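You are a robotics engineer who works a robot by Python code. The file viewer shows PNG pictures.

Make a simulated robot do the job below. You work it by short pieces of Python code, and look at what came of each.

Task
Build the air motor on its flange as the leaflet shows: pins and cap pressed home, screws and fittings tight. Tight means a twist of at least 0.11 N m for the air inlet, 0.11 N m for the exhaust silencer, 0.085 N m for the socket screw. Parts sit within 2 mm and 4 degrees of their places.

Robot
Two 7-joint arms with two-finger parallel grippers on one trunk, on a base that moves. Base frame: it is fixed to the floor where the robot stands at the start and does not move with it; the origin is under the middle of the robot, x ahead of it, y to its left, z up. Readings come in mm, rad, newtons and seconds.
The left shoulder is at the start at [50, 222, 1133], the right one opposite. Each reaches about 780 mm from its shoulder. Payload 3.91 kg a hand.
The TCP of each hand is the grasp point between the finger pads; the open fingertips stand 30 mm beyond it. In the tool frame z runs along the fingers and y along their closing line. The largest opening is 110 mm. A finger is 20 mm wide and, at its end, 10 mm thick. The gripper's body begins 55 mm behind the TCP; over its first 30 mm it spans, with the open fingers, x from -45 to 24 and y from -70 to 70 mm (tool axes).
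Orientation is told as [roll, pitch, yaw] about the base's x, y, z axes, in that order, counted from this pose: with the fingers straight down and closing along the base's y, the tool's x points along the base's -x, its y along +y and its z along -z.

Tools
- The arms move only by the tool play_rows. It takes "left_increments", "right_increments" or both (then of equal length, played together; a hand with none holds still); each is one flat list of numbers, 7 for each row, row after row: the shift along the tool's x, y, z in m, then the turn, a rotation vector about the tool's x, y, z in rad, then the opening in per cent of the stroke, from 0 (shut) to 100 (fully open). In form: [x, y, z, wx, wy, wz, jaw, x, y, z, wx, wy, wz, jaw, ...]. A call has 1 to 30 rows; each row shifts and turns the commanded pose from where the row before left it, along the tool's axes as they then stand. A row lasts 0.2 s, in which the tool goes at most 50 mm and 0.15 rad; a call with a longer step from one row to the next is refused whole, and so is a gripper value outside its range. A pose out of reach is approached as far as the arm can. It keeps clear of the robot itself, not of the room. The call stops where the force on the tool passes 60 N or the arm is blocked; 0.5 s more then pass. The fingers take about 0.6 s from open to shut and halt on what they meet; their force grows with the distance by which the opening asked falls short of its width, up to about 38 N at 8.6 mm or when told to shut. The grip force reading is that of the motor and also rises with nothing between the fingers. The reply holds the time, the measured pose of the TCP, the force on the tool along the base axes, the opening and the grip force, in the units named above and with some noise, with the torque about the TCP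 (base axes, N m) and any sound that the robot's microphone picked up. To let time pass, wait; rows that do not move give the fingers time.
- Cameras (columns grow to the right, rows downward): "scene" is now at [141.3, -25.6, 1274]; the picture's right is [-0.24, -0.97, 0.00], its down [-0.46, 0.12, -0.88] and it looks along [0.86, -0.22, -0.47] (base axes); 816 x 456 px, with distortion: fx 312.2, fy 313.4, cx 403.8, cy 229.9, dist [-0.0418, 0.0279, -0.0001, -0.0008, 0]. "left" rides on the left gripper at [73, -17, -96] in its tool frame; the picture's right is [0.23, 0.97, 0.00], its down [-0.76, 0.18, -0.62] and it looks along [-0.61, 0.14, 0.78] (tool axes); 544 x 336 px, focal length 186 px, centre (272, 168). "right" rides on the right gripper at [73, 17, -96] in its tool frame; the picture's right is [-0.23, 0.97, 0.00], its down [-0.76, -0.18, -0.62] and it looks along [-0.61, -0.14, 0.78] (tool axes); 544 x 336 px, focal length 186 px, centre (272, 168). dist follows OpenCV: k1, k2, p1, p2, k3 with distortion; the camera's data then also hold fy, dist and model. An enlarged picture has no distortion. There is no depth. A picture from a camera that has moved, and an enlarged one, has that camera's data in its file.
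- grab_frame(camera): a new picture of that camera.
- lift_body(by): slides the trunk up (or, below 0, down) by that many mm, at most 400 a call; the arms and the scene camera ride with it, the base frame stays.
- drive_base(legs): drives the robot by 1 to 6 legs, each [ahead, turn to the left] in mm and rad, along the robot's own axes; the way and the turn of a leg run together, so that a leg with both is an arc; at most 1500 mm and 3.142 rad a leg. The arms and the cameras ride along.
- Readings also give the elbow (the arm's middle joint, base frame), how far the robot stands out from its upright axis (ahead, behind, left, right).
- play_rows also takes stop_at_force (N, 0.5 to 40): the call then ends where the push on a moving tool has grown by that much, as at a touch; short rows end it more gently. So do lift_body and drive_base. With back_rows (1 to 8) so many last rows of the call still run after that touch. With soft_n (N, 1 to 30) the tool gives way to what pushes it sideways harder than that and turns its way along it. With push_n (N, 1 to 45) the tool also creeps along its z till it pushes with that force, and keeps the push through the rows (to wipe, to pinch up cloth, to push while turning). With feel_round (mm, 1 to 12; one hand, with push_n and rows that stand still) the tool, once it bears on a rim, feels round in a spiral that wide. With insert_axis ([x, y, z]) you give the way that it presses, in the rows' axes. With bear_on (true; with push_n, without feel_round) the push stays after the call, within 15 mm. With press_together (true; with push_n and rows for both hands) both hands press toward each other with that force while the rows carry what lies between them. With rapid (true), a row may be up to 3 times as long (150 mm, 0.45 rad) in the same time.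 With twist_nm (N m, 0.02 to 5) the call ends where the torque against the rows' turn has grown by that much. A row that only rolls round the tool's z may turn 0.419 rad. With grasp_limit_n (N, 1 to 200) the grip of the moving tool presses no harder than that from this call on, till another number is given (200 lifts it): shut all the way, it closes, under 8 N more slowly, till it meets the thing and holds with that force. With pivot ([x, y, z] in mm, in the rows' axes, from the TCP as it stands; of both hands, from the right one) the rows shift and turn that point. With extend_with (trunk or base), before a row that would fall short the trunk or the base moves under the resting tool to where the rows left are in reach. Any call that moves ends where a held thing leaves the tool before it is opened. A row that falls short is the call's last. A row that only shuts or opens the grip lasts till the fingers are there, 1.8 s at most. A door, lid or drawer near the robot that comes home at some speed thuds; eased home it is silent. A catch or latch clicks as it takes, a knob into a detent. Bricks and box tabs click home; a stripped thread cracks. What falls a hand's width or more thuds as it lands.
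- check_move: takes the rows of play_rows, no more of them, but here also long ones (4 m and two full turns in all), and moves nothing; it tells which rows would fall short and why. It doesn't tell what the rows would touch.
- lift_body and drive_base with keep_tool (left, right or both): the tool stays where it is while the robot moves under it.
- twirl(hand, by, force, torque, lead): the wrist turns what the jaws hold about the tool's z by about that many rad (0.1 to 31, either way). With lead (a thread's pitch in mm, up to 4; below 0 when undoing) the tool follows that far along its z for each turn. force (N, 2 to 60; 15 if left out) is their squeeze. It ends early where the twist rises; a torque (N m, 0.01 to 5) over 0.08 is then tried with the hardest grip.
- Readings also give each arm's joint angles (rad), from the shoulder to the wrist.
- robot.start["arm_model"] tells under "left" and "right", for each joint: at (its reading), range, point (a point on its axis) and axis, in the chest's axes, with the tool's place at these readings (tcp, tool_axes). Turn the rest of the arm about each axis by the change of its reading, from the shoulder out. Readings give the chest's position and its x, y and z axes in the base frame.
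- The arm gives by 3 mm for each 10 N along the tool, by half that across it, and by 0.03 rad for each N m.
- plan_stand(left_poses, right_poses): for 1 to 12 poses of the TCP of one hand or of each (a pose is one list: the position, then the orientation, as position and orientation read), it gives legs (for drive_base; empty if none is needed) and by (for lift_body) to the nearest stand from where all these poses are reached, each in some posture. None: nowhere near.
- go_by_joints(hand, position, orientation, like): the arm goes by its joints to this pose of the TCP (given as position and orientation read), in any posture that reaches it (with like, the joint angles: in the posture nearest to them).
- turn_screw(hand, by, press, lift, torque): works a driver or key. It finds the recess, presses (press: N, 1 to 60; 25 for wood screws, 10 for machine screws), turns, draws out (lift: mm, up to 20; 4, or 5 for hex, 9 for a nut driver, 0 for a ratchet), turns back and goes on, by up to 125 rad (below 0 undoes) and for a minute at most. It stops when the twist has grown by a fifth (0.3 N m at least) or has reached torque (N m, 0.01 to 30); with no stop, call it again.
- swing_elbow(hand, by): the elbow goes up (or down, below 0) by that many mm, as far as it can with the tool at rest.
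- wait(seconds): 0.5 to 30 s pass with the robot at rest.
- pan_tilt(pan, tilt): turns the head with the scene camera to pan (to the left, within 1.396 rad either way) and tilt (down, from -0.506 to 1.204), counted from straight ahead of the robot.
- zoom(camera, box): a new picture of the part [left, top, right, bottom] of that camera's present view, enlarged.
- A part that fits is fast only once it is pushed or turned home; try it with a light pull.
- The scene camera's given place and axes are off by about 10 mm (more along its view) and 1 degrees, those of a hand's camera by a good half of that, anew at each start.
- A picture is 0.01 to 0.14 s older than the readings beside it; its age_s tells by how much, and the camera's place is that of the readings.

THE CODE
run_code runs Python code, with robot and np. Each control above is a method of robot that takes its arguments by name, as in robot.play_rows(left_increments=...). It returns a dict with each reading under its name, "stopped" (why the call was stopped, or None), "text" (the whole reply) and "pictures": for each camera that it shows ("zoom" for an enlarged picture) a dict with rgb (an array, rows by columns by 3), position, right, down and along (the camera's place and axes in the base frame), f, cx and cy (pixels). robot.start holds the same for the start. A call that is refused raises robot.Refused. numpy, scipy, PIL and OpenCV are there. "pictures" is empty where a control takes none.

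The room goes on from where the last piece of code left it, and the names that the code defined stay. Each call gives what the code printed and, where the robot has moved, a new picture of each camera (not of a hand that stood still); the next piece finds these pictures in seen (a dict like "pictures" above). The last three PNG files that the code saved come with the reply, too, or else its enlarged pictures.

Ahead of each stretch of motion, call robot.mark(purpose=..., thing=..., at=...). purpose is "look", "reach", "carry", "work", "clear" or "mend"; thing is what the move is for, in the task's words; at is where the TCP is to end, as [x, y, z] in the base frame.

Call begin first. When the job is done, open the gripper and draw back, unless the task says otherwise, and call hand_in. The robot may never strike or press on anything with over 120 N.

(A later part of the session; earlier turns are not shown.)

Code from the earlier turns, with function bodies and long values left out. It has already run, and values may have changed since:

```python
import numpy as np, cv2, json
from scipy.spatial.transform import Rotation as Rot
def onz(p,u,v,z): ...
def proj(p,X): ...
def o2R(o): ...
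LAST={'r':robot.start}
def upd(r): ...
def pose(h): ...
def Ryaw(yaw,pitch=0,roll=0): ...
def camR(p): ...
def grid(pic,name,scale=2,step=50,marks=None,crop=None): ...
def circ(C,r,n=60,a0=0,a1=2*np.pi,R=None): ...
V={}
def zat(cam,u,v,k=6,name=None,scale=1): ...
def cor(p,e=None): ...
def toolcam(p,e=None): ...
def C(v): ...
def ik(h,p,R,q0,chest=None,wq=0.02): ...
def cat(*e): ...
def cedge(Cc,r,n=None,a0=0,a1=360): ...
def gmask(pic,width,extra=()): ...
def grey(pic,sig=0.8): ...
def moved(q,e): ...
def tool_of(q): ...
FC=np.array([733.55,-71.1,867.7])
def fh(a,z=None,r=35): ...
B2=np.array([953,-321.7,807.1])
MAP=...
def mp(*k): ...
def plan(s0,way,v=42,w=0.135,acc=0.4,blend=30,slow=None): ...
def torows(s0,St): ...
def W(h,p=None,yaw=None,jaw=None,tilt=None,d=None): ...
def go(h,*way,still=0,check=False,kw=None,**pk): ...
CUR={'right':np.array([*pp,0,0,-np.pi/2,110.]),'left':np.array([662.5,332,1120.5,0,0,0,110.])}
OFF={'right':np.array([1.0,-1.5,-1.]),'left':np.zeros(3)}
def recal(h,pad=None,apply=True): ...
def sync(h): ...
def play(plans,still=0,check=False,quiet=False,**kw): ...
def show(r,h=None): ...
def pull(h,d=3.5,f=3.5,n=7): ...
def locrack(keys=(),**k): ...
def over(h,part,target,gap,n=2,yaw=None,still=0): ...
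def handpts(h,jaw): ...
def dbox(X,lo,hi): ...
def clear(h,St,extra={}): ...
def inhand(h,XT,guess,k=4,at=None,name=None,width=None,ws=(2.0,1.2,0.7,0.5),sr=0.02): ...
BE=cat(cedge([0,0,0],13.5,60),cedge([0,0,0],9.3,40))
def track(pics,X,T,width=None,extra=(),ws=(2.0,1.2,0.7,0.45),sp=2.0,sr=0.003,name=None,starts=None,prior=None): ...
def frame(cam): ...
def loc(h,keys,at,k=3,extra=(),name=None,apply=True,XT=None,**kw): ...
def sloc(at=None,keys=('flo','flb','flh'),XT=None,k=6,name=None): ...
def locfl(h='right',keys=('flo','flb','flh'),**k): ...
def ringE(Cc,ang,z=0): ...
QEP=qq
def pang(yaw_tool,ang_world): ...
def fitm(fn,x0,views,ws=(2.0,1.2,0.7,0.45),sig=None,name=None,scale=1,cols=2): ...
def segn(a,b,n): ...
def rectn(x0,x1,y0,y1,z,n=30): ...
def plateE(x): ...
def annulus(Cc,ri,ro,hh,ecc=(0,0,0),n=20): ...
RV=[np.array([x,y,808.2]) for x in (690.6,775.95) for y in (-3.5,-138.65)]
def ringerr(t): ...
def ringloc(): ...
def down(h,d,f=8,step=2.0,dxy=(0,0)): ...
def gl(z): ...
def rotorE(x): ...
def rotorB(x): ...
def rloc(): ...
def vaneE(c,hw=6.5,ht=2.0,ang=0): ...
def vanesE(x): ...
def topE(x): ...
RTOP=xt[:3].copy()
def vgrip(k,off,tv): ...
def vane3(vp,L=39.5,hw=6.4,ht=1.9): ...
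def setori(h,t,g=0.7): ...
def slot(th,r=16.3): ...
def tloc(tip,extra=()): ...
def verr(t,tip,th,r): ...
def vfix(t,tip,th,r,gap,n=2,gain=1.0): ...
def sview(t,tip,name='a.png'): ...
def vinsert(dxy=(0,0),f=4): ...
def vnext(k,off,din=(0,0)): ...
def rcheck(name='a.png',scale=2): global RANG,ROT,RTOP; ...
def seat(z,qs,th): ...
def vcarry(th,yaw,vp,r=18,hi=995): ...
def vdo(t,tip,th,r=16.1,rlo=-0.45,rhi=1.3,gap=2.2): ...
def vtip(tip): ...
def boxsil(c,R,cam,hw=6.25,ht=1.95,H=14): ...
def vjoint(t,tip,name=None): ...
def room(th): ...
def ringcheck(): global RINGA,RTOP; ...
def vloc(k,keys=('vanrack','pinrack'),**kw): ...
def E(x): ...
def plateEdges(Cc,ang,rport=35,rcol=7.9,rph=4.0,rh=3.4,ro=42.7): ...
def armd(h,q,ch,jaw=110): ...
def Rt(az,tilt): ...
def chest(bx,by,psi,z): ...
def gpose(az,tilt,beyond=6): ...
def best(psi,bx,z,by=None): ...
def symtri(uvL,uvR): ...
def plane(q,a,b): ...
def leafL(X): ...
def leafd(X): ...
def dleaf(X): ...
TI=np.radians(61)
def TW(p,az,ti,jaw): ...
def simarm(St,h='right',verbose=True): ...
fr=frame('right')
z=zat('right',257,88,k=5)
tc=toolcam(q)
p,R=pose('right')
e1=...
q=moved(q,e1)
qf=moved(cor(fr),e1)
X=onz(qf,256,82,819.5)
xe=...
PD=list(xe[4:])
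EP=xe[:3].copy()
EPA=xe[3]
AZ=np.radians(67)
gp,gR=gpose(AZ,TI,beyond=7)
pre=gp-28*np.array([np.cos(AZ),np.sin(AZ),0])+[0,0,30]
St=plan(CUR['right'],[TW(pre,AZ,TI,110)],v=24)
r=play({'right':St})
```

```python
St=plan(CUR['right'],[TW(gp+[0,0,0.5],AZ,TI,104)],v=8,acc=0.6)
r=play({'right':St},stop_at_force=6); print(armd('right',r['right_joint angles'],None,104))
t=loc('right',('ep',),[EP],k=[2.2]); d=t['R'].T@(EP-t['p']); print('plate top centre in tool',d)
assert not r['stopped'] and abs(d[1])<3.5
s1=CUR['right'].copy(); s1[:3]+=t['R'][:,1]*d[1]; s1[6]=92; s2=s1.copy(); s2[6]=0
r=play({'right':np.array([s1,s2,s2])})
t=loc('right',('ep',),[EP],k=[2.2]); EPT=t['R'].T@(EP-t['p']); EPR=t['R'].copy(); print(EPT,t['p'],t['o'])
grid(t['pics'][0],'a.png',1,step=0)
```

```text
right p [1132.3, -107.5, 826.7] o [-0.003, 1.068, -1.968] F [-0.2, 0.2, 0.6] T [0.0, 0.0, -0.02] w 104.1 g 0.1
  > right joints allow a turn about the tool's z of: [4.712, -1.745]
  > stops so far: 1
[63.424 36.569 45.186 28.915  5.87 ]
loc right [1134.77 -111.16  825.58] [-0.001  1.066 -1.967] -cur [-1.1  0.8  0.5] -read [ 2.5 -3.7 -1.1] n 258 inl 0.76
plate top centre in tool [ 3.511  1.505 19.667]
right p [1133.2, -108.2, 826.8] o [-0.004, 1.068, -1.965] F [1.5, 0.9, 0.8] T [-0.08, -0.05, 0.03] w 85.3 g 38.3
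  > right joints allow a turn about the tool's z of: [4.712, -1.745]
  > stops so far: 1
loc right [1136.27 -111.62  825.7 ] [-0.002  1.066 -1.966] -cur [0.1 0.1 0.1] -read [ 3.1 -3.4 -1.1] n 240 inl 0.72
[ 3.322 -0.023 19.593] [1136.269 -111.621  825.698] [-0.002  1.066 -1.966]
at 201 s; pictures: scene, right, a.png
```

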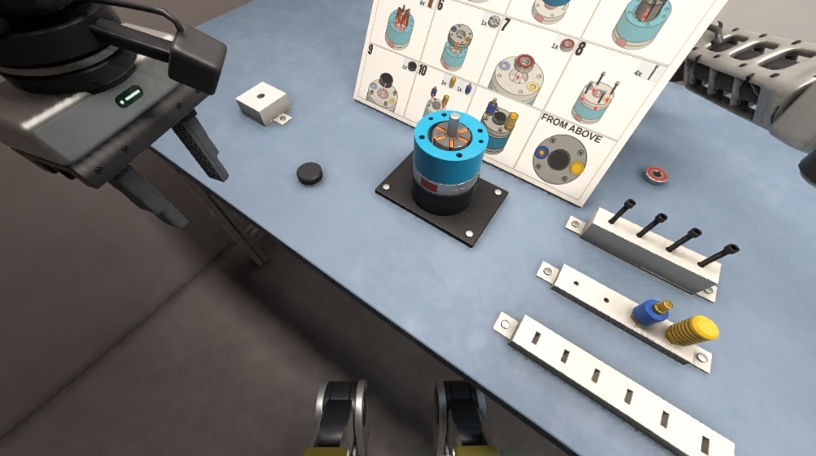

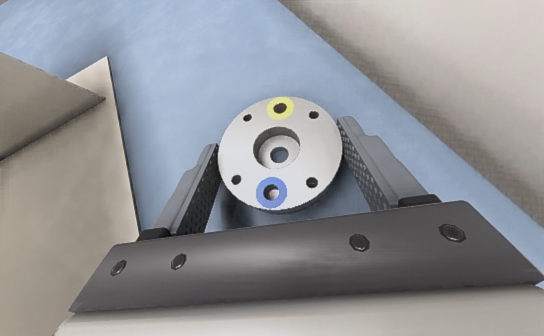

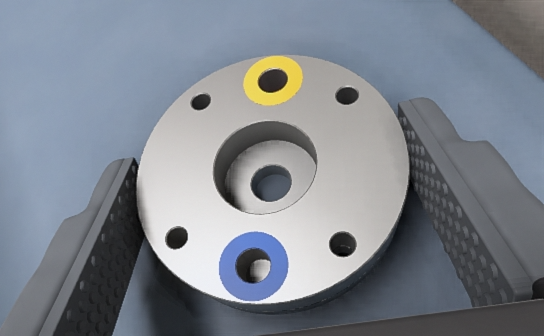

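```python
CUR['right'][3:6]=[-0.003,1.067,-1.966]; TI2=1.067; AZ2=np.radians(35); P2t=np.array([1010,-435,EP[2]])
s_end=TW([0,0,0],AZ2,TI2,0); s_end[3]=-0.003; s_end[:3]=P2t+[0,0,10]-o2R(s_end[3:6])@EPT
c=CUR['right']
robot.mark(purpose='carry',thing='end plate',at=(s_end[:3]-[0,0,10]).tolist())
St=plan(c,[TW(c[:3]+[-5,-14,35],AZ,TI2,0),TW([1108,-250,880],np.radians(64),TI2,0),TW([1050,-420,880],np.radians(42),TI2,0),TW(s_end[:3]+[0,0,30],AZ2,TI2,0),s_end],blend=[20,60,50,20],v=30,acc=0.35)
Sx=St.copy(); Sx[:,6]=86; print(simarm(Sx,verbose=False).min(0)); play({'right':St},check=True)
r=play({'right':St},still=1); print(r['right_joint angles'],armd('right',r['right_joint angles'],None,86))
def heldfit(h,XT,p0,R0_,k=2.2,sig=(1,1,1,2,2,2),name=None):
    """part with edges XT (own frame) held at p0,R0_ in the tool frame"""
    full=frame(h); pic=zat(h,*proj(toolcam(full),p0),k=k); q=toolcam(pic)
    def fn(x):
        Rr=R0_@Rot.from_rotvec(np.radians(x[3:])).as_matrix(); return XT[0]@Rr.T+x[:3],XT[1]@Rr.T
    x=fitm(fn,[*p0,0,0,0],[(pic,q,gmask(pic,LAST['r'][h+'_width']))],sig=sig,name=name)
    return x[:3],R0_@Rot.from_rotvec(np.radians(x[3:])).as_matrix()
PE0=plateEdges([0,0,0],0,*PD)
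pp_,PR_=heldfit('right',PE0,EPT,EPR.T@Rot.from_euler('z',EPA,degrees=True).as_matrix(),name='a.png')
print('plate tilt/turn in room',Rot.from_matrix(pose('right')[1]@PR_).as_euler('xyz',degrees=True))
```

```text
[67.948 40.647 49.923 31.43  11.846]
17 rows: every row is in reach
right p [994.2, -442.5, 835.2] o [-0.002, 1.065, -2.527] F [-0.7, 0.3, -2.4] T [-0.04, 0.04, 0.03] w 85.3 g 38.1
  > right joints allow a turn about the tool's z of: [3.316, -4.189]
  > stops so far: 1
[1.695, 1.906, -2.121, 1.909, -2.192, 0.127, 0.454] [185.362  81.789  53.748 134.983  14.184]
fit [ 3.09 -0.04 19.81 -0.14  0.19  0.04] n 237 inl 0.76
plate tilt/turn in room [  -0.11     0.115 -156.67 ]
at 205 s; pictures: scene, right, a.png
```

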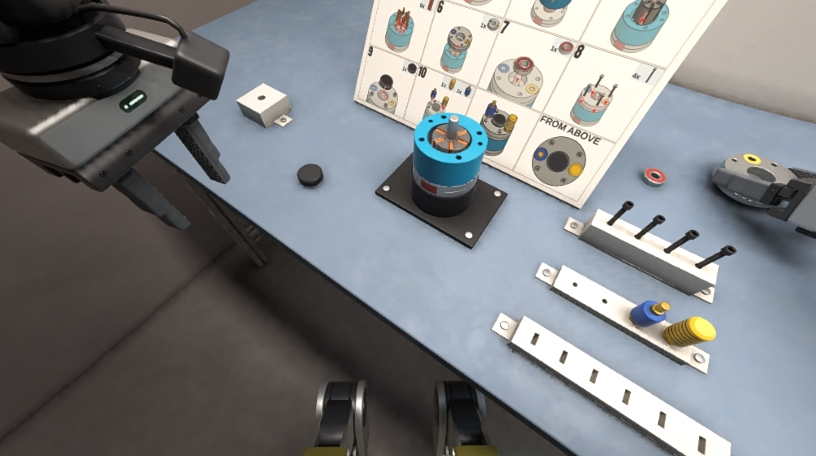

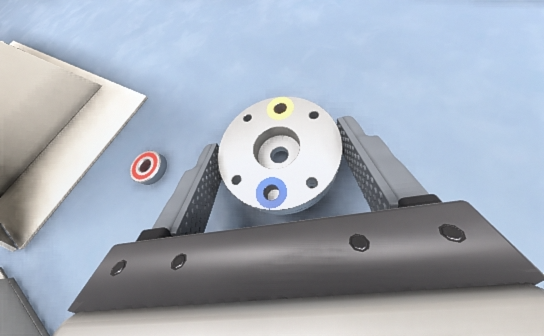

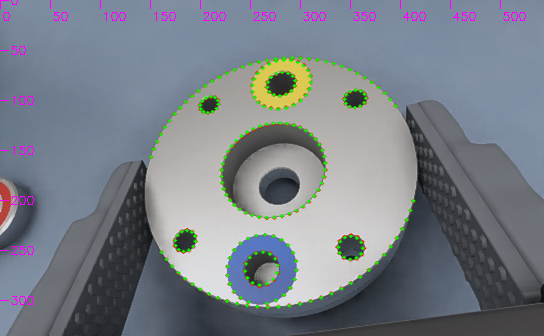

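```python
r=down('right',14,f=4,step=2)
pp_,PR_=heldfit('right',PE0,pp_,PR_); p,R=pose('right'); EP=p+OFF['right']+R@pp_; EPA=Rot.from_matrix(R@PR_).as_euler('xyz',degrees=True)[2]; print(EP,EPA)
Y2=np.radians(-140); Y1=Y2-np.radians((90-EPA+180)%360-180); print(np.degrees(Y1))
c=CUR['right'].copy(); c[3:6]=[-0.002,1.066,-2.529]; CUR['right']=c; s0=c.copy(); s0[6]=106
w1=s0.copy(); w1[2]+=36; w1[4]=0.85; w1[6]=110
robot.mark(purpose='reach',thing='end plate, from above',at=[EP[0],EP[1],833])
St=np.concatenate([[s0,s0],plan(s0,[w1,W('right',[EP[0],EP[1],885],yaw=Y1+0.0,jaw=110),W('right',[EP[0],EP[1],868],yaw=Y1,jaw=108)],blend=[18,8],v=30,w=0.145)])
print(simarm(St,verbose=False).min(0)); play({'right':St},check=True)
```

```text
right p [993.4, -441.9, 827.0] o [-0.003, 1.067, -2.528] F [-0.8, 0.2, -2.6] T [0.01, 0.04, -0.01] w 85.3 g 38.2
  > right joints allow a turn about the tool's z of: [3.316, -4.014]
  > stops so far: 1
  > stopped in row 7 (right hand): the force on the tool changed by as much as was asked; the commanded pose now lies on the row's line, as far along as the tool got
went down 8.2
fit [ 3.12 -0.03 19.77  0.02 -0.22  0.  ] n 239 inl 0.76
[1010.938 -433.39   818.587] -156.67209139647147
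-26.67209139647149
[176.597  73.948  46.035  98.274   6.677]
22 rows: every row is in reach
at 207 s; pictures: scene, right, 621_zoom.png
```

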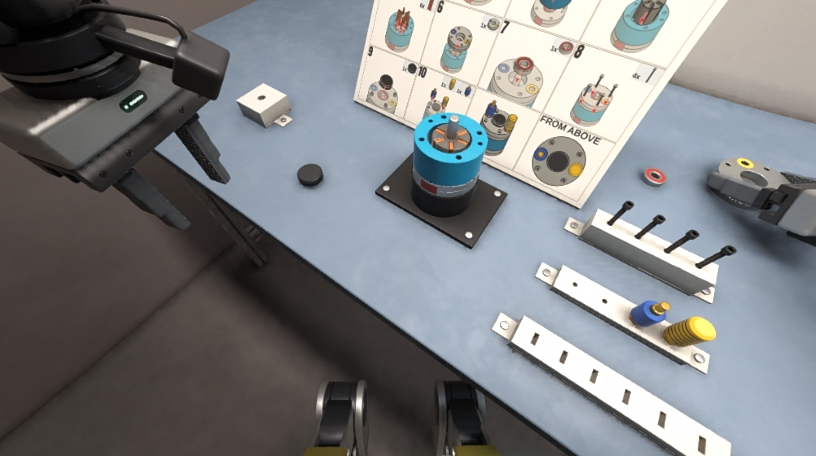

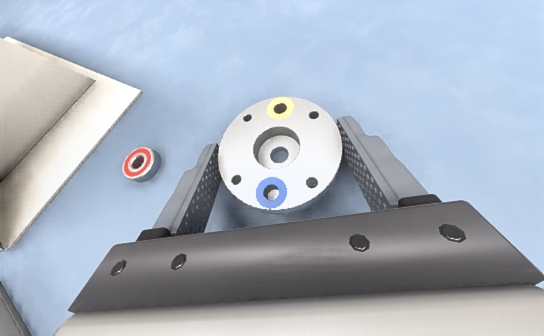

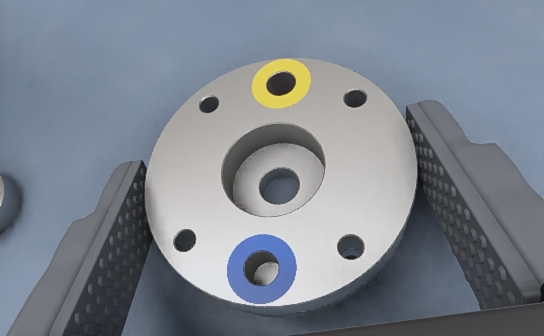

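```python
r=play({'right':St}); print(r['right_joint angles'])
MAP['ep']=plateEdges(EP,EPA,*PD)
t=loc('right',('ep',),[EP],k=[2.4]); setori('right',t); print(t['R'].T@(EP-t['p']))
St=plan(CUR['right'],[W('right',[EP[0],EP[1],833.5],yaw=Y1,jaw=98)],v=20); s2=St[-1].copy(); s2[6]=0
r=play({'right':np.concatenate([St,[St[-1],s2,s2]])})
pp_,PR_=heldfit('right',PE0,np.array([0,0,15.]),Ryaw(Y1).T@Rot.from_euler('z',EPA,degrees=True).as_matrix(),k=2,name='a.png')
print('plate tilt/turn in room',Rot.from_matrix(pose('right')[1]@PR_).as_euler('xyz',degrees=True))
```

```text
right p [1007.4, -431.2, 869.9] o [0.002, -0.001, -0.471] F [0.0, -0.7, -0.3] T [0.02, -0.01, -0.03] w 109.2 g 0.1
  > right joints allow a turn about the tool's z of: [4.887, -0.873]
  > stops so far: 1
[1.59, 1.361, -1.6, 1.412, -1.566, 1.559, -1.998]
loc right [1010.83 -433.37  868.57] [ 0.002 -0.001 -0.469] -cur [-0.1  0.   0.6] -read [ 3.4 -2.2 -1.3] n 259 inl 0.75
[-0.046 -0.039 49.983]
right p [1008.0, -432.9, 834.6] o [0.001, -0.002, -0.464] F [0.1, -0.9, 0.0] T [-0.02, -0.01, -0.02] w 85.5 g 38.1
  > right joints allow a turn about the tool's z of: [4.887, -0.873]
  > stops so far: 1
fit [-1.29  0.02 14.55 -0.06 -0.34 -0.34] n 235 inl 0.77
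plate tilt/turn in room [  -0.006   -0.221 -156.926]
at 214 s; pictures: scene, right, a.png
```

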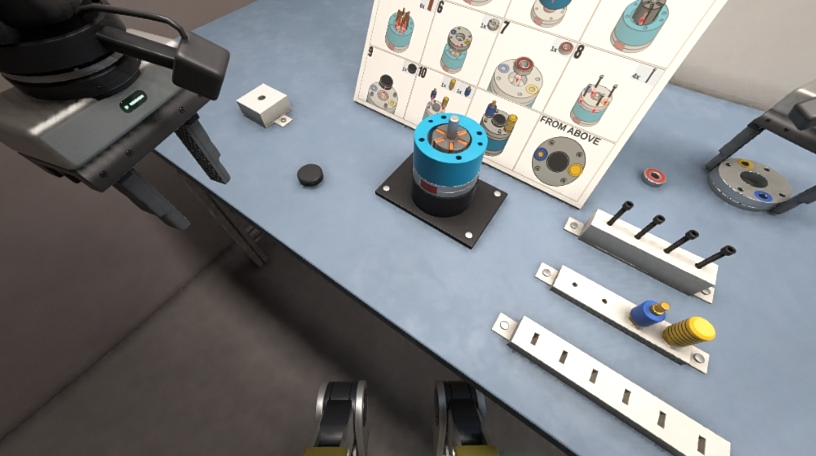

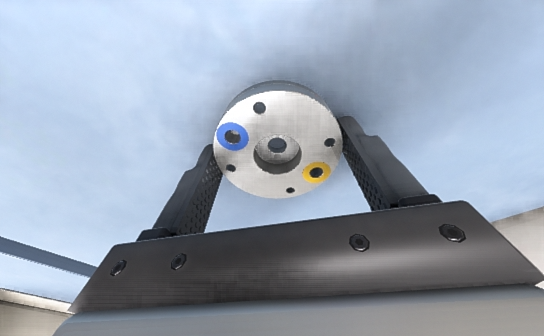

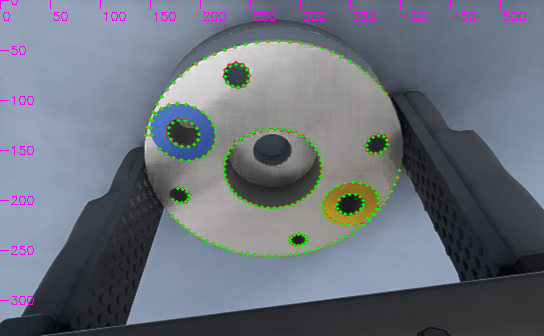

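```python
OFF['right']=np.array([2.2,-2.0,-1.3])
PT_=21.0; pbot=pp_+PR_@[0,0,-PT_]
a_in=Rot.from_matrix(Ryaw(0)@PR_).as_euler('xyz')[2]; Y2=(np.pi/2-a_in+np.pi)%(2*np.pi)-np.pi; print(np.degrees(Y2))
tg=np.array([FC[0],FC[1],933.5+10])-Ryaw(Y2)@pbot
robot.mark(purpose='carry',thing='end plate',at=[FC[0],FC[1],943.5])
r=upd(robot.lift_body(by=72)); show(r,'right'); sync('right'); sync('left'); c=CUR['right']; c[6]=0
St=plan(c,[W('right',[900,-420,990],yaw=c[5]-0.6,jaw=0),W('right',[770,-290,1000],yaw=Y2+0.55,jaw=0),W('right',[tg[0],tg[1],1000],yaw=Y2,jaw=0),W('right',tg,yaw=Y2,jaw=0)],blend=[70,90,14],v=36,acc=0.35)
Sx=St.copy(); Sx[:,6]=86; print(simarm(Sx,verbose=False).min(0)); play({'right':St},check=True); print(St[:,:3].round().tolist())
```

```text
-139.65978554425234
right p [1008.7, -430.7, 906.0] o [0.0, 0.0, -0.464] F [-0.1, -0.6, -3.0] T [-0.01, -0.01, 0.01] w 85.5 g 38.1
  > stops so far: 1
[131.884 131.315 124.35   78.318  16.35 ]
20 rows: every row is in reach
[[1007.0, -432.0, 908.0], [994.0, -431.0, 918.0], [973.0, -428.0, 934.0], [949.0, -425.0, 952.0], [925.0, -419.0, 968.0], [902.0, -409.0, 980.0], [879.0, -395.0, 988.0], [858.0, -378.0, 993.0], [837.0, -357.0, 995.0], [816.0, -335.0, 996.0], [797.0, -309.0, 998.0], [780.0, -279.0, 999.0], [767.0, -247.0, 1000.0], [758.0, -213.0, 1000.0], [752.0, -178.0, 1000.0], [746.0, -143.0, 1000.0], [741.0, -108.0, 1000.0], [736.0, -78.0, 999.0], [734.0, -70.0, 985.0], [734.0, -70.0, 979.0]]
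at 216 s; pictures: scene, right, left
```

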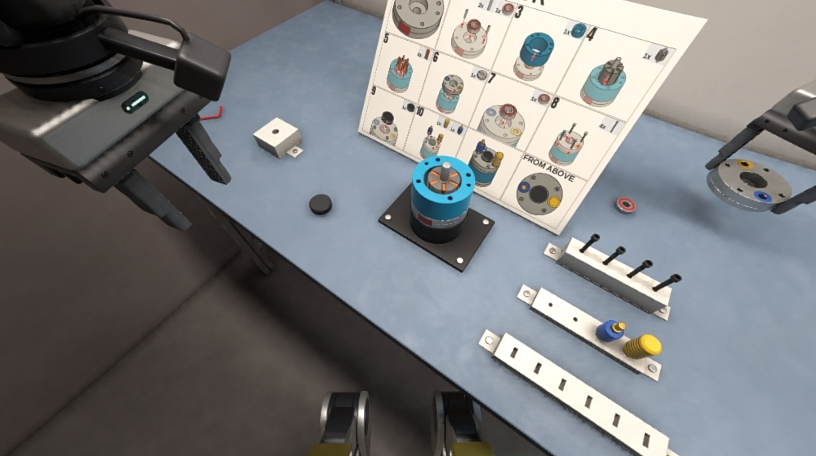

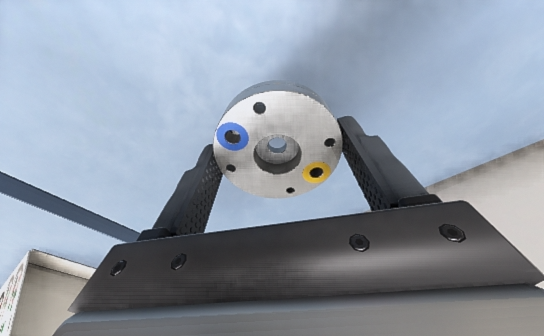

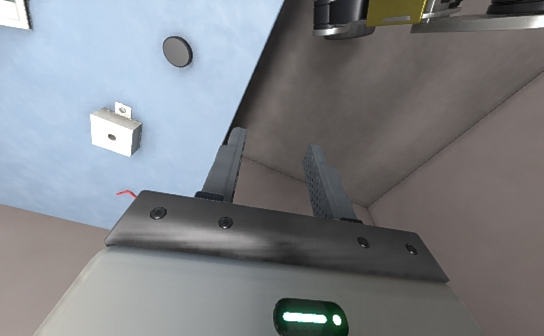

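```python
r=play({'right':St},still=1)
pp_,PR_=heldfit('right',PE0,pp_,PR_,k=2); pbot=pp_+PR_@[0,0,-PT_]
heldP=[np.concatenate([circ(pp_,43.8,30),circ(pp_+[0,0,21.5],43.8,30)])]
def scene_e(k=6):
    """scene camera correction from the rivets and the ring"""
    q=cor(frame('scene')); zs_=[zat('scene',*proj(q,a),k=k) for a in (FC+[0,0,-45],FC+[0,0,20])]
    return zs_
def ploc():
    t=loc('right',('ringF','riv'),[RTOP+[25,20,0],RV[2],RV[3],RV[0]],k=[3.2,6,6,6],extra=heldP)
    Rw=t['R']@PR_; Pw=t['p']+t['R']@pbot; an=Rot.from_matrix(Rw).as_euler('xyz',degrees=True)
    print('   plate bottom - FC',(Pw-FC).round(2),'tilt/turn',an.round(2)); return t,Pw,an
t,Pw,an=ploc()
def pscene(t,name='a.png'):
    q=cor(frame('scene')); z=zat('scene',*proj(q,FC+[0,0,45]),k=3.8); ts=track([z],*cat(MAP['riv'],cedge(RTOP,42.9,None,140,290),cedge(FC,42.9,None,150,280)),sr=0.001,sp=2); qs=ts['q'][0]; print('scene e',ts['e'][:3],ts['inl'])
    Pt=t['p']+t['R']@pp_; a0=Rot.from_matrix(t['R']@PR_).as_euler('xyz',degrees=True)[2]
    m=np.zeros(z['rgb'].shape[:2],np.uint8)
    for b in [np.array([[x,y,zz] for x in (-45,25) for y in (-62,62) for zz in (-110,-54)])]+[np.array([[x,s*y,zz] for x in (-13,13) for y in (42,60) for zz in (-55,30)]) for s in (1,-1)]:
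        cv2.fillConvexPoly(m,cv2.convexHull(proj(qs,b@t['R'].T+t['p']).astype(np.int32)),1)
    x=fitm(lambda x: plateEdges([x[0],x[1],Pt[2]],x[2],*PD),[Pt[0],Pt[1],a0],[(z,qs,m>0)],ws=(1.5,1,0.7,0.45)); print('   scene minus hand',x[:2]-Pt[:2],'angle',x[2])
    u,v=proj(qs,FC+[0,0,50]); grid(z,name,1.5,step=0,crop=[u-190,v-200,u+190,v+200],marks=[proj(qs,plateEdges([x[0],x[1],Pt[2]],x[2],*PD)[0][::2])]); return x
_=pscene(t)
```

```text
right p [734.3, -68.8, 980.8] o [-0.006, -0.001, -2.438] F [-0.2, 0.3, -2.3] T [0.02, -0.01, -0.03] w 85.5 g 38.0
  > right joints allow a turn about the tool's z of: [1.745, -4.189]
  > stops so far: 1
fit [-1.23 -0.03 14.73  0.22  0.28  0.25] n 234 inl 0.67
loc right [734.05 -69.79 979.5 ] [-0.001 -0.002 -2.435] -cur [-0.5  0.6  0.5] -read [-0.3 -1.  -1.3] n 197 inl 0.7
   plate bottom - FC [-0.61  0.52 76.07] tilt/turn [ 0.3  -0.01 90.39]
scene e [-1.028 -0.337 -0.858] 0.5253164556962026
fit [734.14 -70.32  90.02] n 217 inl 0.56
   scene minus hand [1.085 0.261] angle 90.02214763372723
at 220 s; pictures: scene, right, a.png
```

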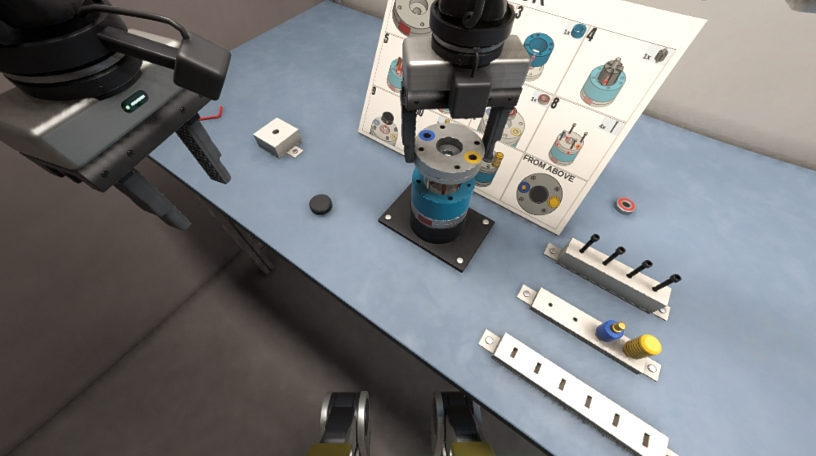

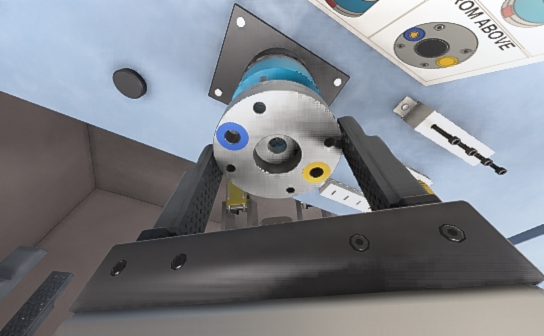

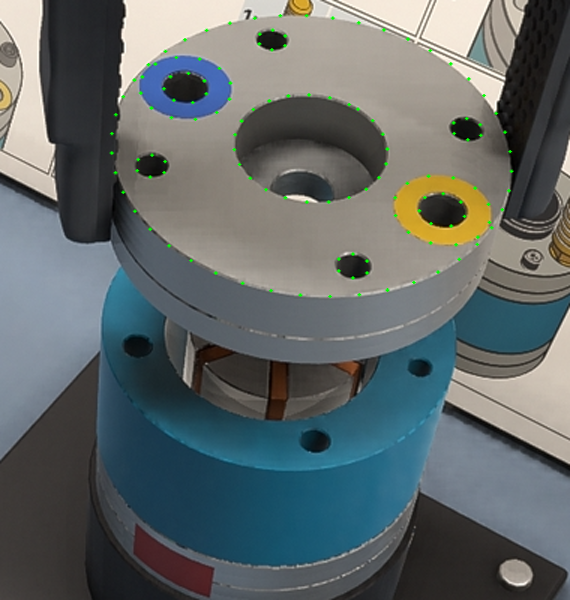

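```python
r=down('right',33,f=5,step=4.2,dxy=(0.1,-0.6))
t,Pw,an=ploc(); x=pscene(t)
```

```text
right p [731.5, -67.8, 946.8] o [-0.004, -0.001, -2.437] F [1.0, 0.3, -2.8] T [-0.01, -0.04, -0.01] w 85.5 g 38.0
  > right joints allow a turn about the tool's z of: [1.745, -4.189]
  > stops so far: 1
went down 34.0
loc right [733.64 -69.87 946.35] [-0.005 -0.002 -2.435] -cur [-0.5  0.5 -0.1] -read [ 2.1 -2.1 -0.4] n 110 inl 0.91
   plate bottom - FC [-1.1   0.55 42.92] tilt/turn [ 0.44 -0.17 90.4 ]
scene e [-1.575 -1.29  -0.863] 0.5714285714285714
fit [732.72 -70.67  90.06] n 189 inl 0.64
   scene minus hand [ 0.107 -0.059] angle 90.0637900595904
at 222 s; pictures: scene, right, a.png
```

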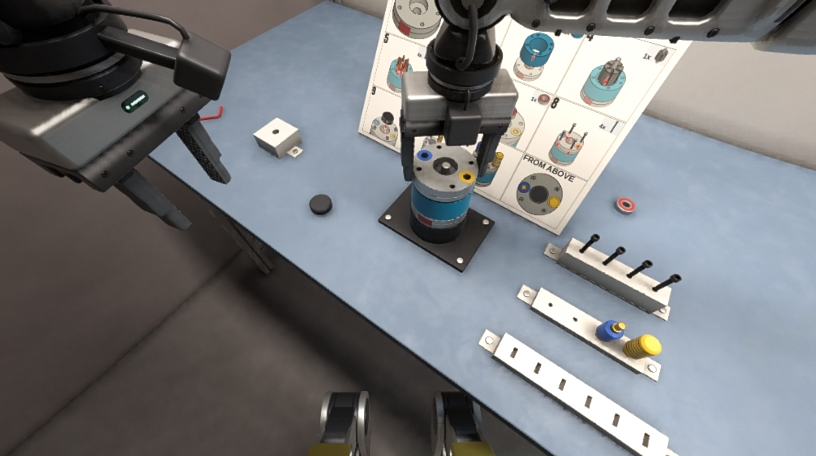

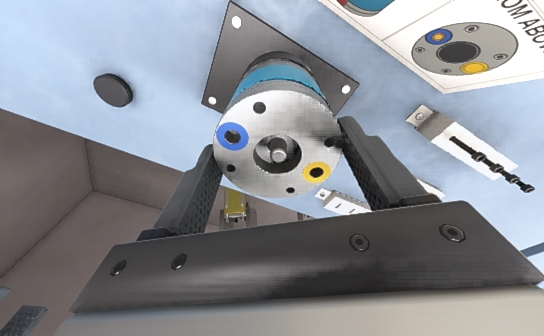

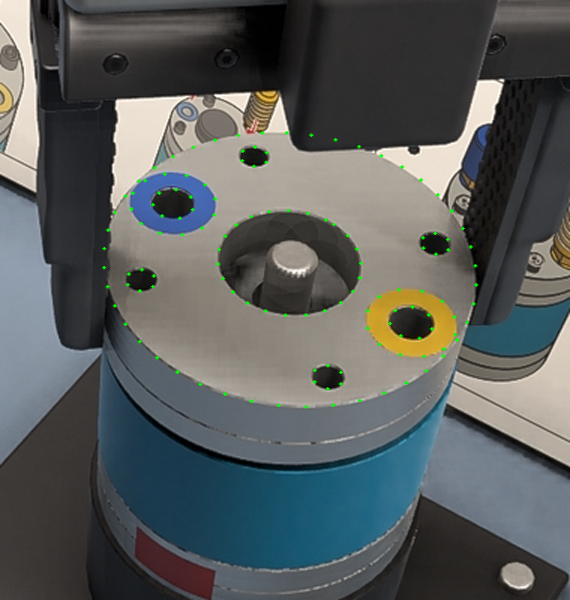

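```python
setori('right',t,0.6); s=W('right',[CUR['right'][0]+0.85,CUR['right'][1]-0.45,CUR['right'][2]-1.0],yaw=CUR['right'][5]-np.radians(0.15))
St=np.array([s,s-[0,0,1.3,0,0,0,0],s-[0,0,2.6,0,0,0,0],s-[0,0,3.9,0,0,0,0]])
r=play({'right':St},still=1,stop_at_force=5)
t,Pw,an=ploc(); x=pscene(t)
```

```text
right p [733.5, -69.5, 944.5] o [0.003, -0.002, -2.446] F [0.0, 0.2, -1.0] T [0.12, 0.06, 0.05] w 85.5 g 37.6
  > right joints allow a turn about the tool's z of: [1.745, -4.189]
  > stops so far: 1
loc right [734.59 -70.47 943.14] [ 0.001 -0.003 -2.444] -cur [ 0.1 -0.2  1.7] -read [ 1.1 -1.  -1.4] n 105 inl 0.94
   plate bottom - FC [-0.05 -0.21 39.71] tilt/turn [ 0.27  0.1  89.9 ]
scene e [-1.328 -0.093 -1.334] 0.5217391304347826
fit [733.15 -70.57  89.78] n 189 inl 0.7
   scene minus hand [-0.445  0.704] angle 89.78350620665412
at 224 s; pictures: scene, right, a.png
```

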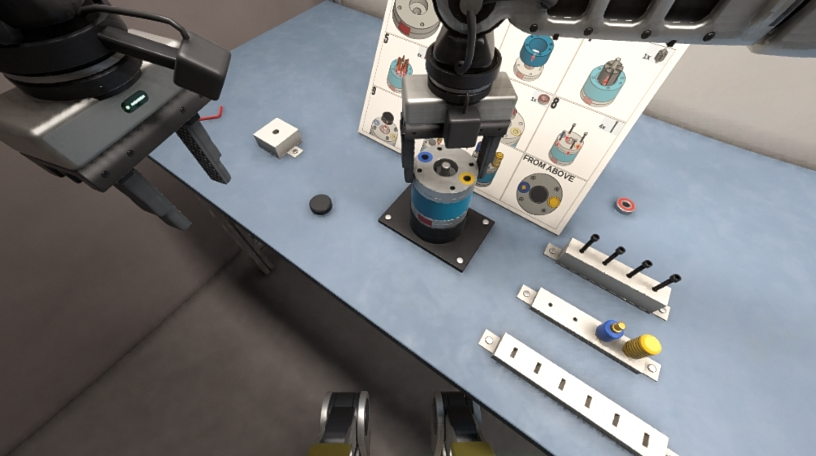

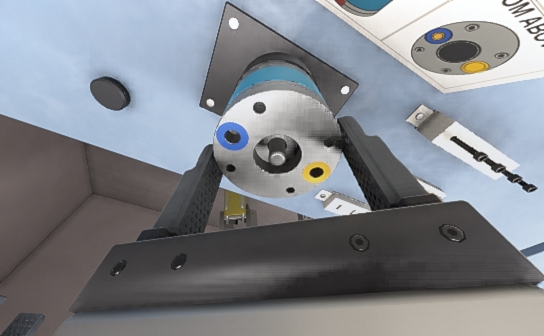

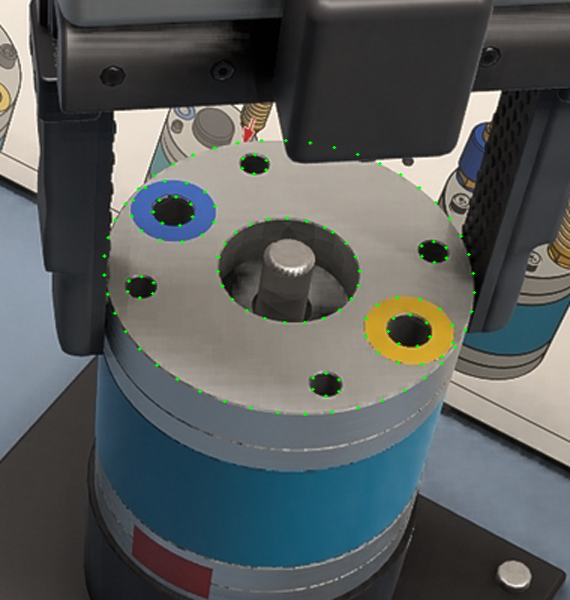

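```python
robot.mark(purpose='work',thing='ring and end plate, lined up on the flange',at=[FC[0],FC[1],891.5])
CUR['right'][3:5]=[0.002,-0.0025]; s0=W('right',jaw=96)
St=np.concatenate([[s0],plan(s0,[W('right',[FC[0],FC[1],892.5],jaw=96)],v=16,acc=0.5)])
r=play({'right':St}); assert abs(r['right_contact_force'][2])<4
s=W('right',jaw=0); r=play({'right':np.array([s,s,s])})
z=zat('scene',*proj(cor(frame('scene')),FC+[0,0,25]),k=4.5); grid(z,'a.png',1,step=0,crop=[180,0,640,453])
```

```text
right p [732.2, -68.1, 892.9] o [0.003, -0.002, -2.446] F [-0.3, -0.4, -0.4] T [-0.01, 0.02, 0.0] w 96.3 g 0.0
  > right joints allow a turn about the tool's z of: [1.745, -4.189]
  > stops so far: 1
right p [731.9, -68.4, 892.8] o [0.0, 0.005, -2.446] F [0.2, -0.8, -0.4] T [0.01, -0.01, -0.01] w 85.7 g 37.9
  > right joints allow a turn about the tool's z of: [1.745, -4.189]
  > stops so far: 1
at 227 s; pictures: scene, right, a.png
```

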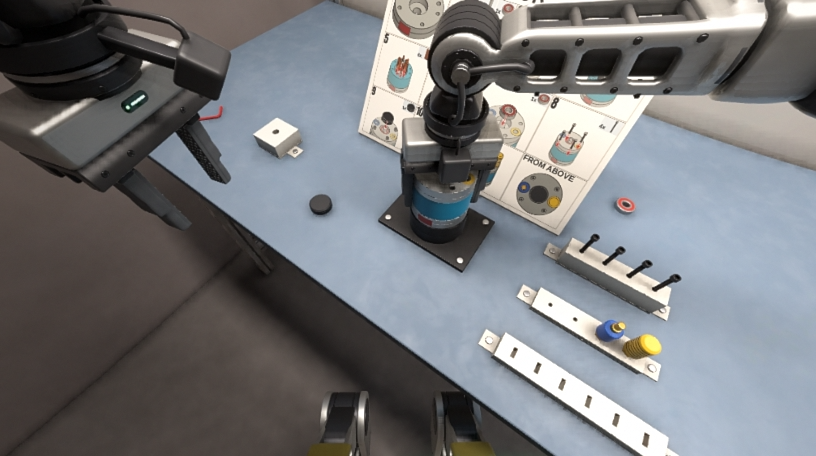

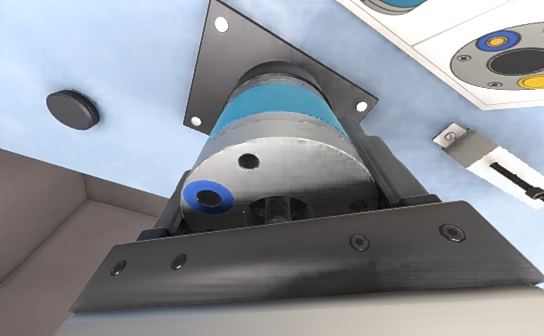

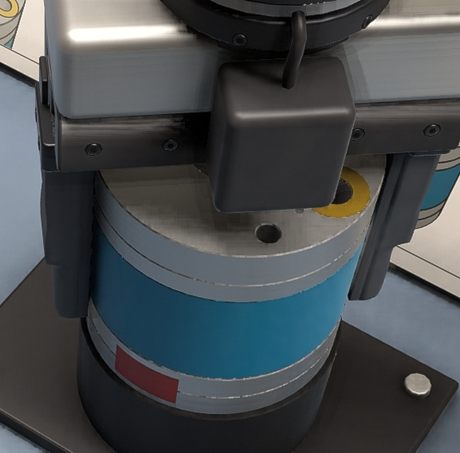

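```python
for yw in (-150,-180,-210,-240,-270):
    q,e=ik('right',B2+[0,0,24.5]-OFF['right'],Ryaw(np.radians(yw)),np.array([1.6,1.2,-1.6,1.5,-1.55,1.5,np.radians(40-yw-180)])); print(yw,round(e,2),armd('right',q,None,46).round())
YB=np.radians(-215); c=CUR['right']; s0=W('right',jaw=98)
robot.mark(purpose='reach',thing='second bearing',at=[B2[0],B2[1],831.7])
St=np.concatenate([[s0,s0],plan(s0,[W('right',[c[0],c[1],1000],jaw=98),W('right',[790,-330,985],yaw=YB+0.4,jaw=60),W('right',[B2[0],B2[1]-22,930],yaw=YB,jaw=46),W('right',[B2[0],B2[1]-3,862],yaw=YB,jaw=46)],blend=[25,70,40],v=40)])
print(simarm(St,verbose=False)[8:].min(0)); print(St[:9,:3].round().tolist()); play({'right':St},check=True)
```

```text
-150 0.0 [219.  21.  27.  24.   1.]
-180 0.0 [219.  21.  27.   9.   4.]
-210 0.0 [219.  21.  27.  29.   1.]
-240 0.0 [219.  21.  27.  38.   1.]
-270 0.0 [219.  21.  27.  24.   4.]
[210.319  23.744  29.708  12.372  25.326]
[[734.0, -71.0, 892.0], [734.0, -71.0, 892.0], [734.0, -71.0, 900.0], [734.0, -71.0, 922.0], [734.0, -71.0, 957.0], [735.0, -77.0, 994.0], [743.0, -113.0, 998.0], [751.0, -149.0, 995.0], [759.0, -186.0, 993.0]]
20 rows: every row is in reach
at 227 s; pictures: scene
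```

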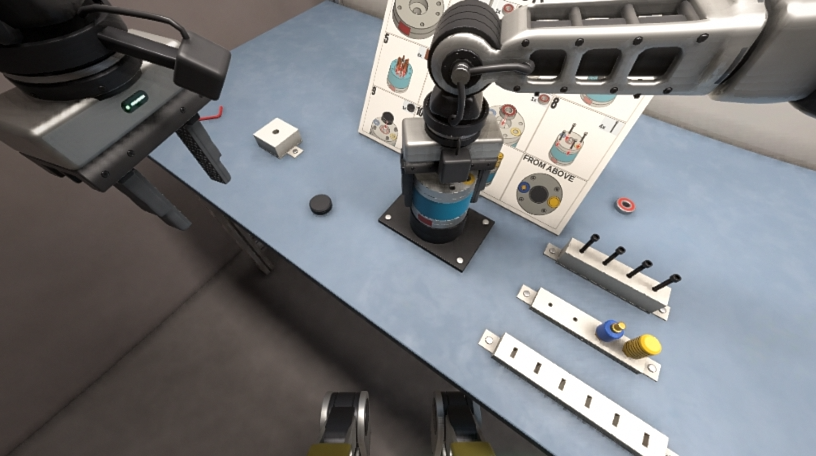

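```python
YB=np.radians(-240)
St=np.concatenate([[s0,s0],plan(s0,[W('right',[c[0],c[1],1000],jaw=98),W('right',[790,-350,985],yaw=YB+0.45,jaw=60),W('right',[B2[0],B2[1]-35,915],yaw=YB,jaw=46),W('right',[B2[0],B2[1]-4,860],yaw=YB,jaw=46)],blend=[25,70,40],v=40)])
cl=simarm(St,verbose=False)[8:].min(0); print(cl); assert cl.min()>18
r=play({'right':St})
MAP['B2']=cat(cedge(B2,13.5),cedge(B2,9.3))
t=loc('right',('B2',),[B2],k=[5]); setori('right',t); print(t['R'].T@(B2-t['p']),armd('right',r['right_joint angles'],None,46))
z=zat('scene',*proj(cor(frame('scene')),FC+[0,0,25]),k=4.5); zs_=zat('scene',*proj(cor(frame('scene')),FC+[0,0,-45]),k=4.5); ts=track([zs_],*cat(MAP['riv'],cedge(FC,42.9,None,150,280)),sr=0.001,sp=2); qs=moved(cor(z),ts['e']); print(ts['e'],ts['inl'])
xp=fitm(lambda x: plateEdges(x[:3],x[3],*PD),[FC[0],FC[1],928.6,90],[(z,qs,None)],ws=(1.5,1,0.7,0.45),sig=[2,2,0.3,2]); print(xp[:3]-FC)
grid(z,'a.png',1.5,step=0,crop=[220,0,600,420],marks=[proj(qs,plateEdges(xp[:3],xp[3],*PD)[0][::2])])
```

```text
[195.351  24.741  30.721  29.388  23.311]
right p [951.4, -324.9, 860.2] o [-0.002, 0.002, 2.093] F [-0.5, -0.3, -0.2] T [0.05, 0.0, 0.03] w 46.3 g 0.1
  > right joints allow a turn about the tool's z of: [0.873, -5.061]
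  > stops so far: 1
loc right [ 953.55 -327.79  858.38] [-0.003  0.002  2.092] -cur [ 0.5 -2.1 -1.6] -read [ 2.1 -2.9 -1.8] n 79 inl 1.0
[-5.651 -2.418 51.275] [227.692  26.977  32.917  36.626  22.612]
[-1.605 -1.346 -0.868  0.    -0.     0.   ] 0.6379310344827587
fit [733.23 -71.28 928.51  89.7 ] n 256 inl 0.75
[-0.319 -0.178 60.814]
at 232 s; pictures: scene, right, a.png
```

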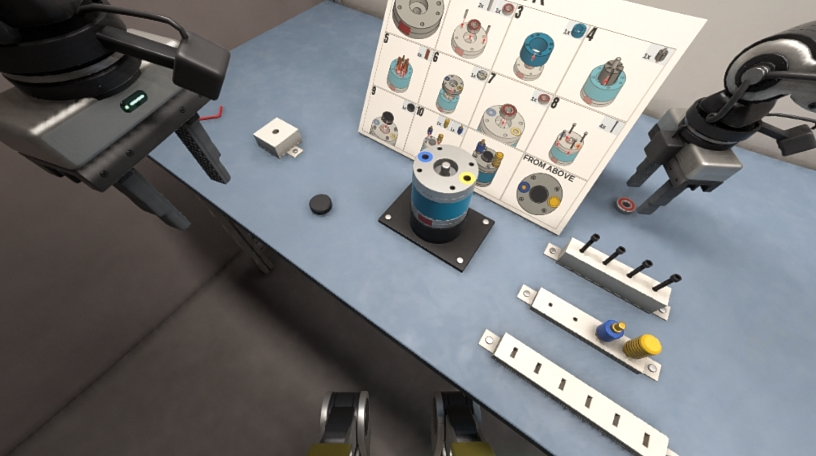

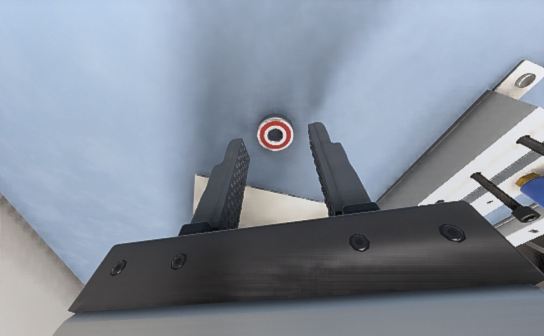

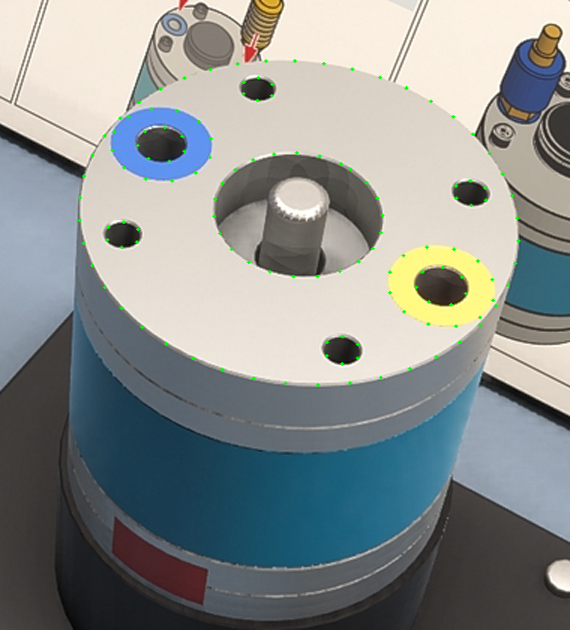

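```python
PTOP=xp[:3].copy(); PANG=xp[3]; MAP['plate']=plateEdges(PTOP,PANG,*PD)
St=plan(CUR['right'],[W('right',[B2[0],B2[1],845],yaw=YB,jaw=42),W('right',[B2[0],B2[1],832],yaw=YB,jaw=38)],v=16,blend=[5]); s2=St[-1].copy(); s2[6]=0
r=play({'right':np.concatenate([St,[s2,s2]])},quiet=True); show(r,'right')
bp,br=inhand('right',BE,np.array([0,0,24.8]),k=5); bot=bp+[0,0,10]
CUR['right'][:3]=B2-o2R(CUR['right'][3:6])@bp; c=CUR['right']; Y3=np.radians(-160)
tg=np.array([FC[0],FC[1],933.3+9])-Ryaw(Y3)@bot
robot.mark(purpose='carry',thing='second bearing',at=[FC[0],FC[1],959])
St=plan(c,[W('right',[c[0],c[1]-4,860],yaw=YB),W('right',[c[0]-5,c[1]-40,925],yaw=YB),W('right',[790,-345,990],yaw=YB+0.4),W('right',[tg[0],tg[1],1000],yaw=Y3),W('right',tg,yaw=Y3)],blend=[15,40,70,14],v=38)
Sx=St.copy(); Sx[:,6]=32; cl=simarm(Sx,verbose=False)[2:].min(0); print(cl); assert cl[:4].min()>17
r=play({'right':St},still=1)
bp,br=inhand('right',BE,bp,k=5); bot=bp+[0,0,10]; held=[np.concatenate([circ(bp,16.6,16),circ(bot,16.6,16)])]
def bloc(name=None): return loc('right',('plate',),[PTOP,PTOP],k=[2.4,4],extra=held,name=name)
t=bloc('a.png'); print('bearing bottom - plate top',t['p']+t['R']@bot-PTOP)
```

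```text
right p [950.4, -320.1, 833.9] o [-0.004, 0.002, 2.091] F [0.7, -0.3, -0.2] T [0.0, 0.0, 0.01] w 30.7 g 38.7
  > right joints allow a turn about the tool's z of: [0.873, -5.061]
  > stops so far: 1
inhand [-0.96 -0.05 24.6 ] rot deg [-0.19  0.    0.  ] n 96 inl 1.0
[129.279  45.873  49.911  32.916  14.202]
right p [732.5, -65.8, 980.5] o [0.002, -0.001, -2.799] F [-0.8, -0.3, -0.8] T [0.04, 0.0, 0.02] w 30.7 g 38.2
  > right joints allow a turn about the tool's z of: [1.396, -4.538]
  > stops so far: 1
inhand [-0.95 -0.02 24.5 ] rot deg [-0.13  0.06 -0.  ] n 96 inl 1.0
loc right [733.26 -67.4  978.71] [ 0.001 -0.003 -2.798] -cur [-1.2  3.4  1.8] -read [ 0.8 -1.6 -1.8] n 279 inl 0.67
bearing bottom - plate top [-0.954  3.503 15.697]
at 238 s; pictures: scene, right, a.png
```

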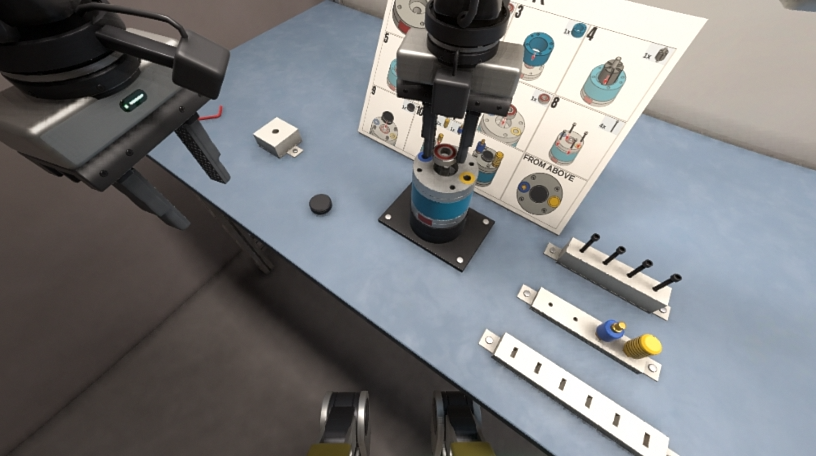

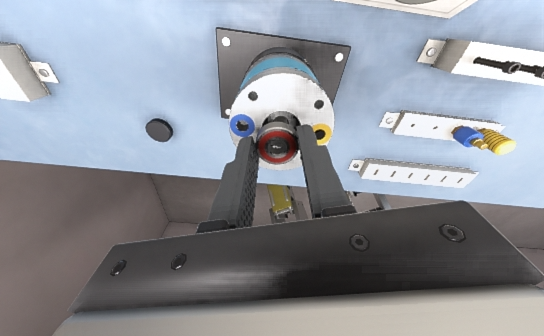

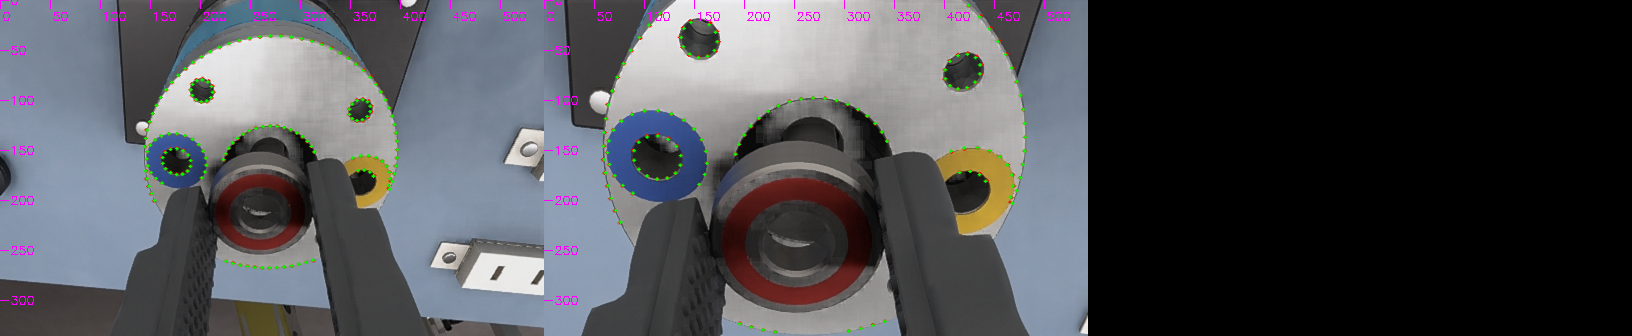

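```python
SHT=np.array([733.4,-71.15,933.3])
for it in range(2):
    over('right',bot,SHT,2.5 if it==0 else 1.8,n=2 if it==0 else 1,still=1)
    t=bloc(); e=t['p']+t['R']@bot-SHT; print('bearing - shaft',e.round(2))
    if np.hypot(*e[:2])<0.7: break
r=down('right',CUR['right'][2]-959.3,f=5,step=1.8,dxy=-0.6*e[:2])
t=bloc(); print('bearing bottom - plate top',(t['p']+t['R']@bot-PTOP).round(2))
bp2,br=inhand('right',BE,bp,k=5,name='a.png')
```

```text
loc right [734.52 -70.64 970.33] [ 0.001 -0.001 -2.798] -cur [0.2 0.2 0. ] -read [ 1.3 -3.1 -0.7] n 258 inl 0.71
bearing - shaft [0.19 0.16 2.53]
right p [732.0, -69.5, 967.3] o [-0.002, 0.002, -2.799] F [-0.6, 0.5, 0.3] T [-0.01, -0.02, 0.02] w 30.7 g 38.0
  > right joints allow a turn about the tool's z of: [1.396, -4.538]
  > stops so far: 1
  > stopped in row 6 (right hand): the force on the tool changed by as much as was asked; the commanded pose now lies on the row's line, as far along as the tool got
went down 3.7
loc right [733.84 -72.07 966.05] [-0.002  0.    -2.797] -cur [-0.4 -0.6  0. ] -read [ 1.8 -2.6 -1.3] n 255 inl 0.72
bearing bottom - plate top [-0.3  -1.03  3.03]
inhand [-0.95 -0.03 24.5 ] rot deg [-0.18 -0.14  0.  ] n 95 inl 1.0
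at 240 s; pictures: scene, right, a.png
```

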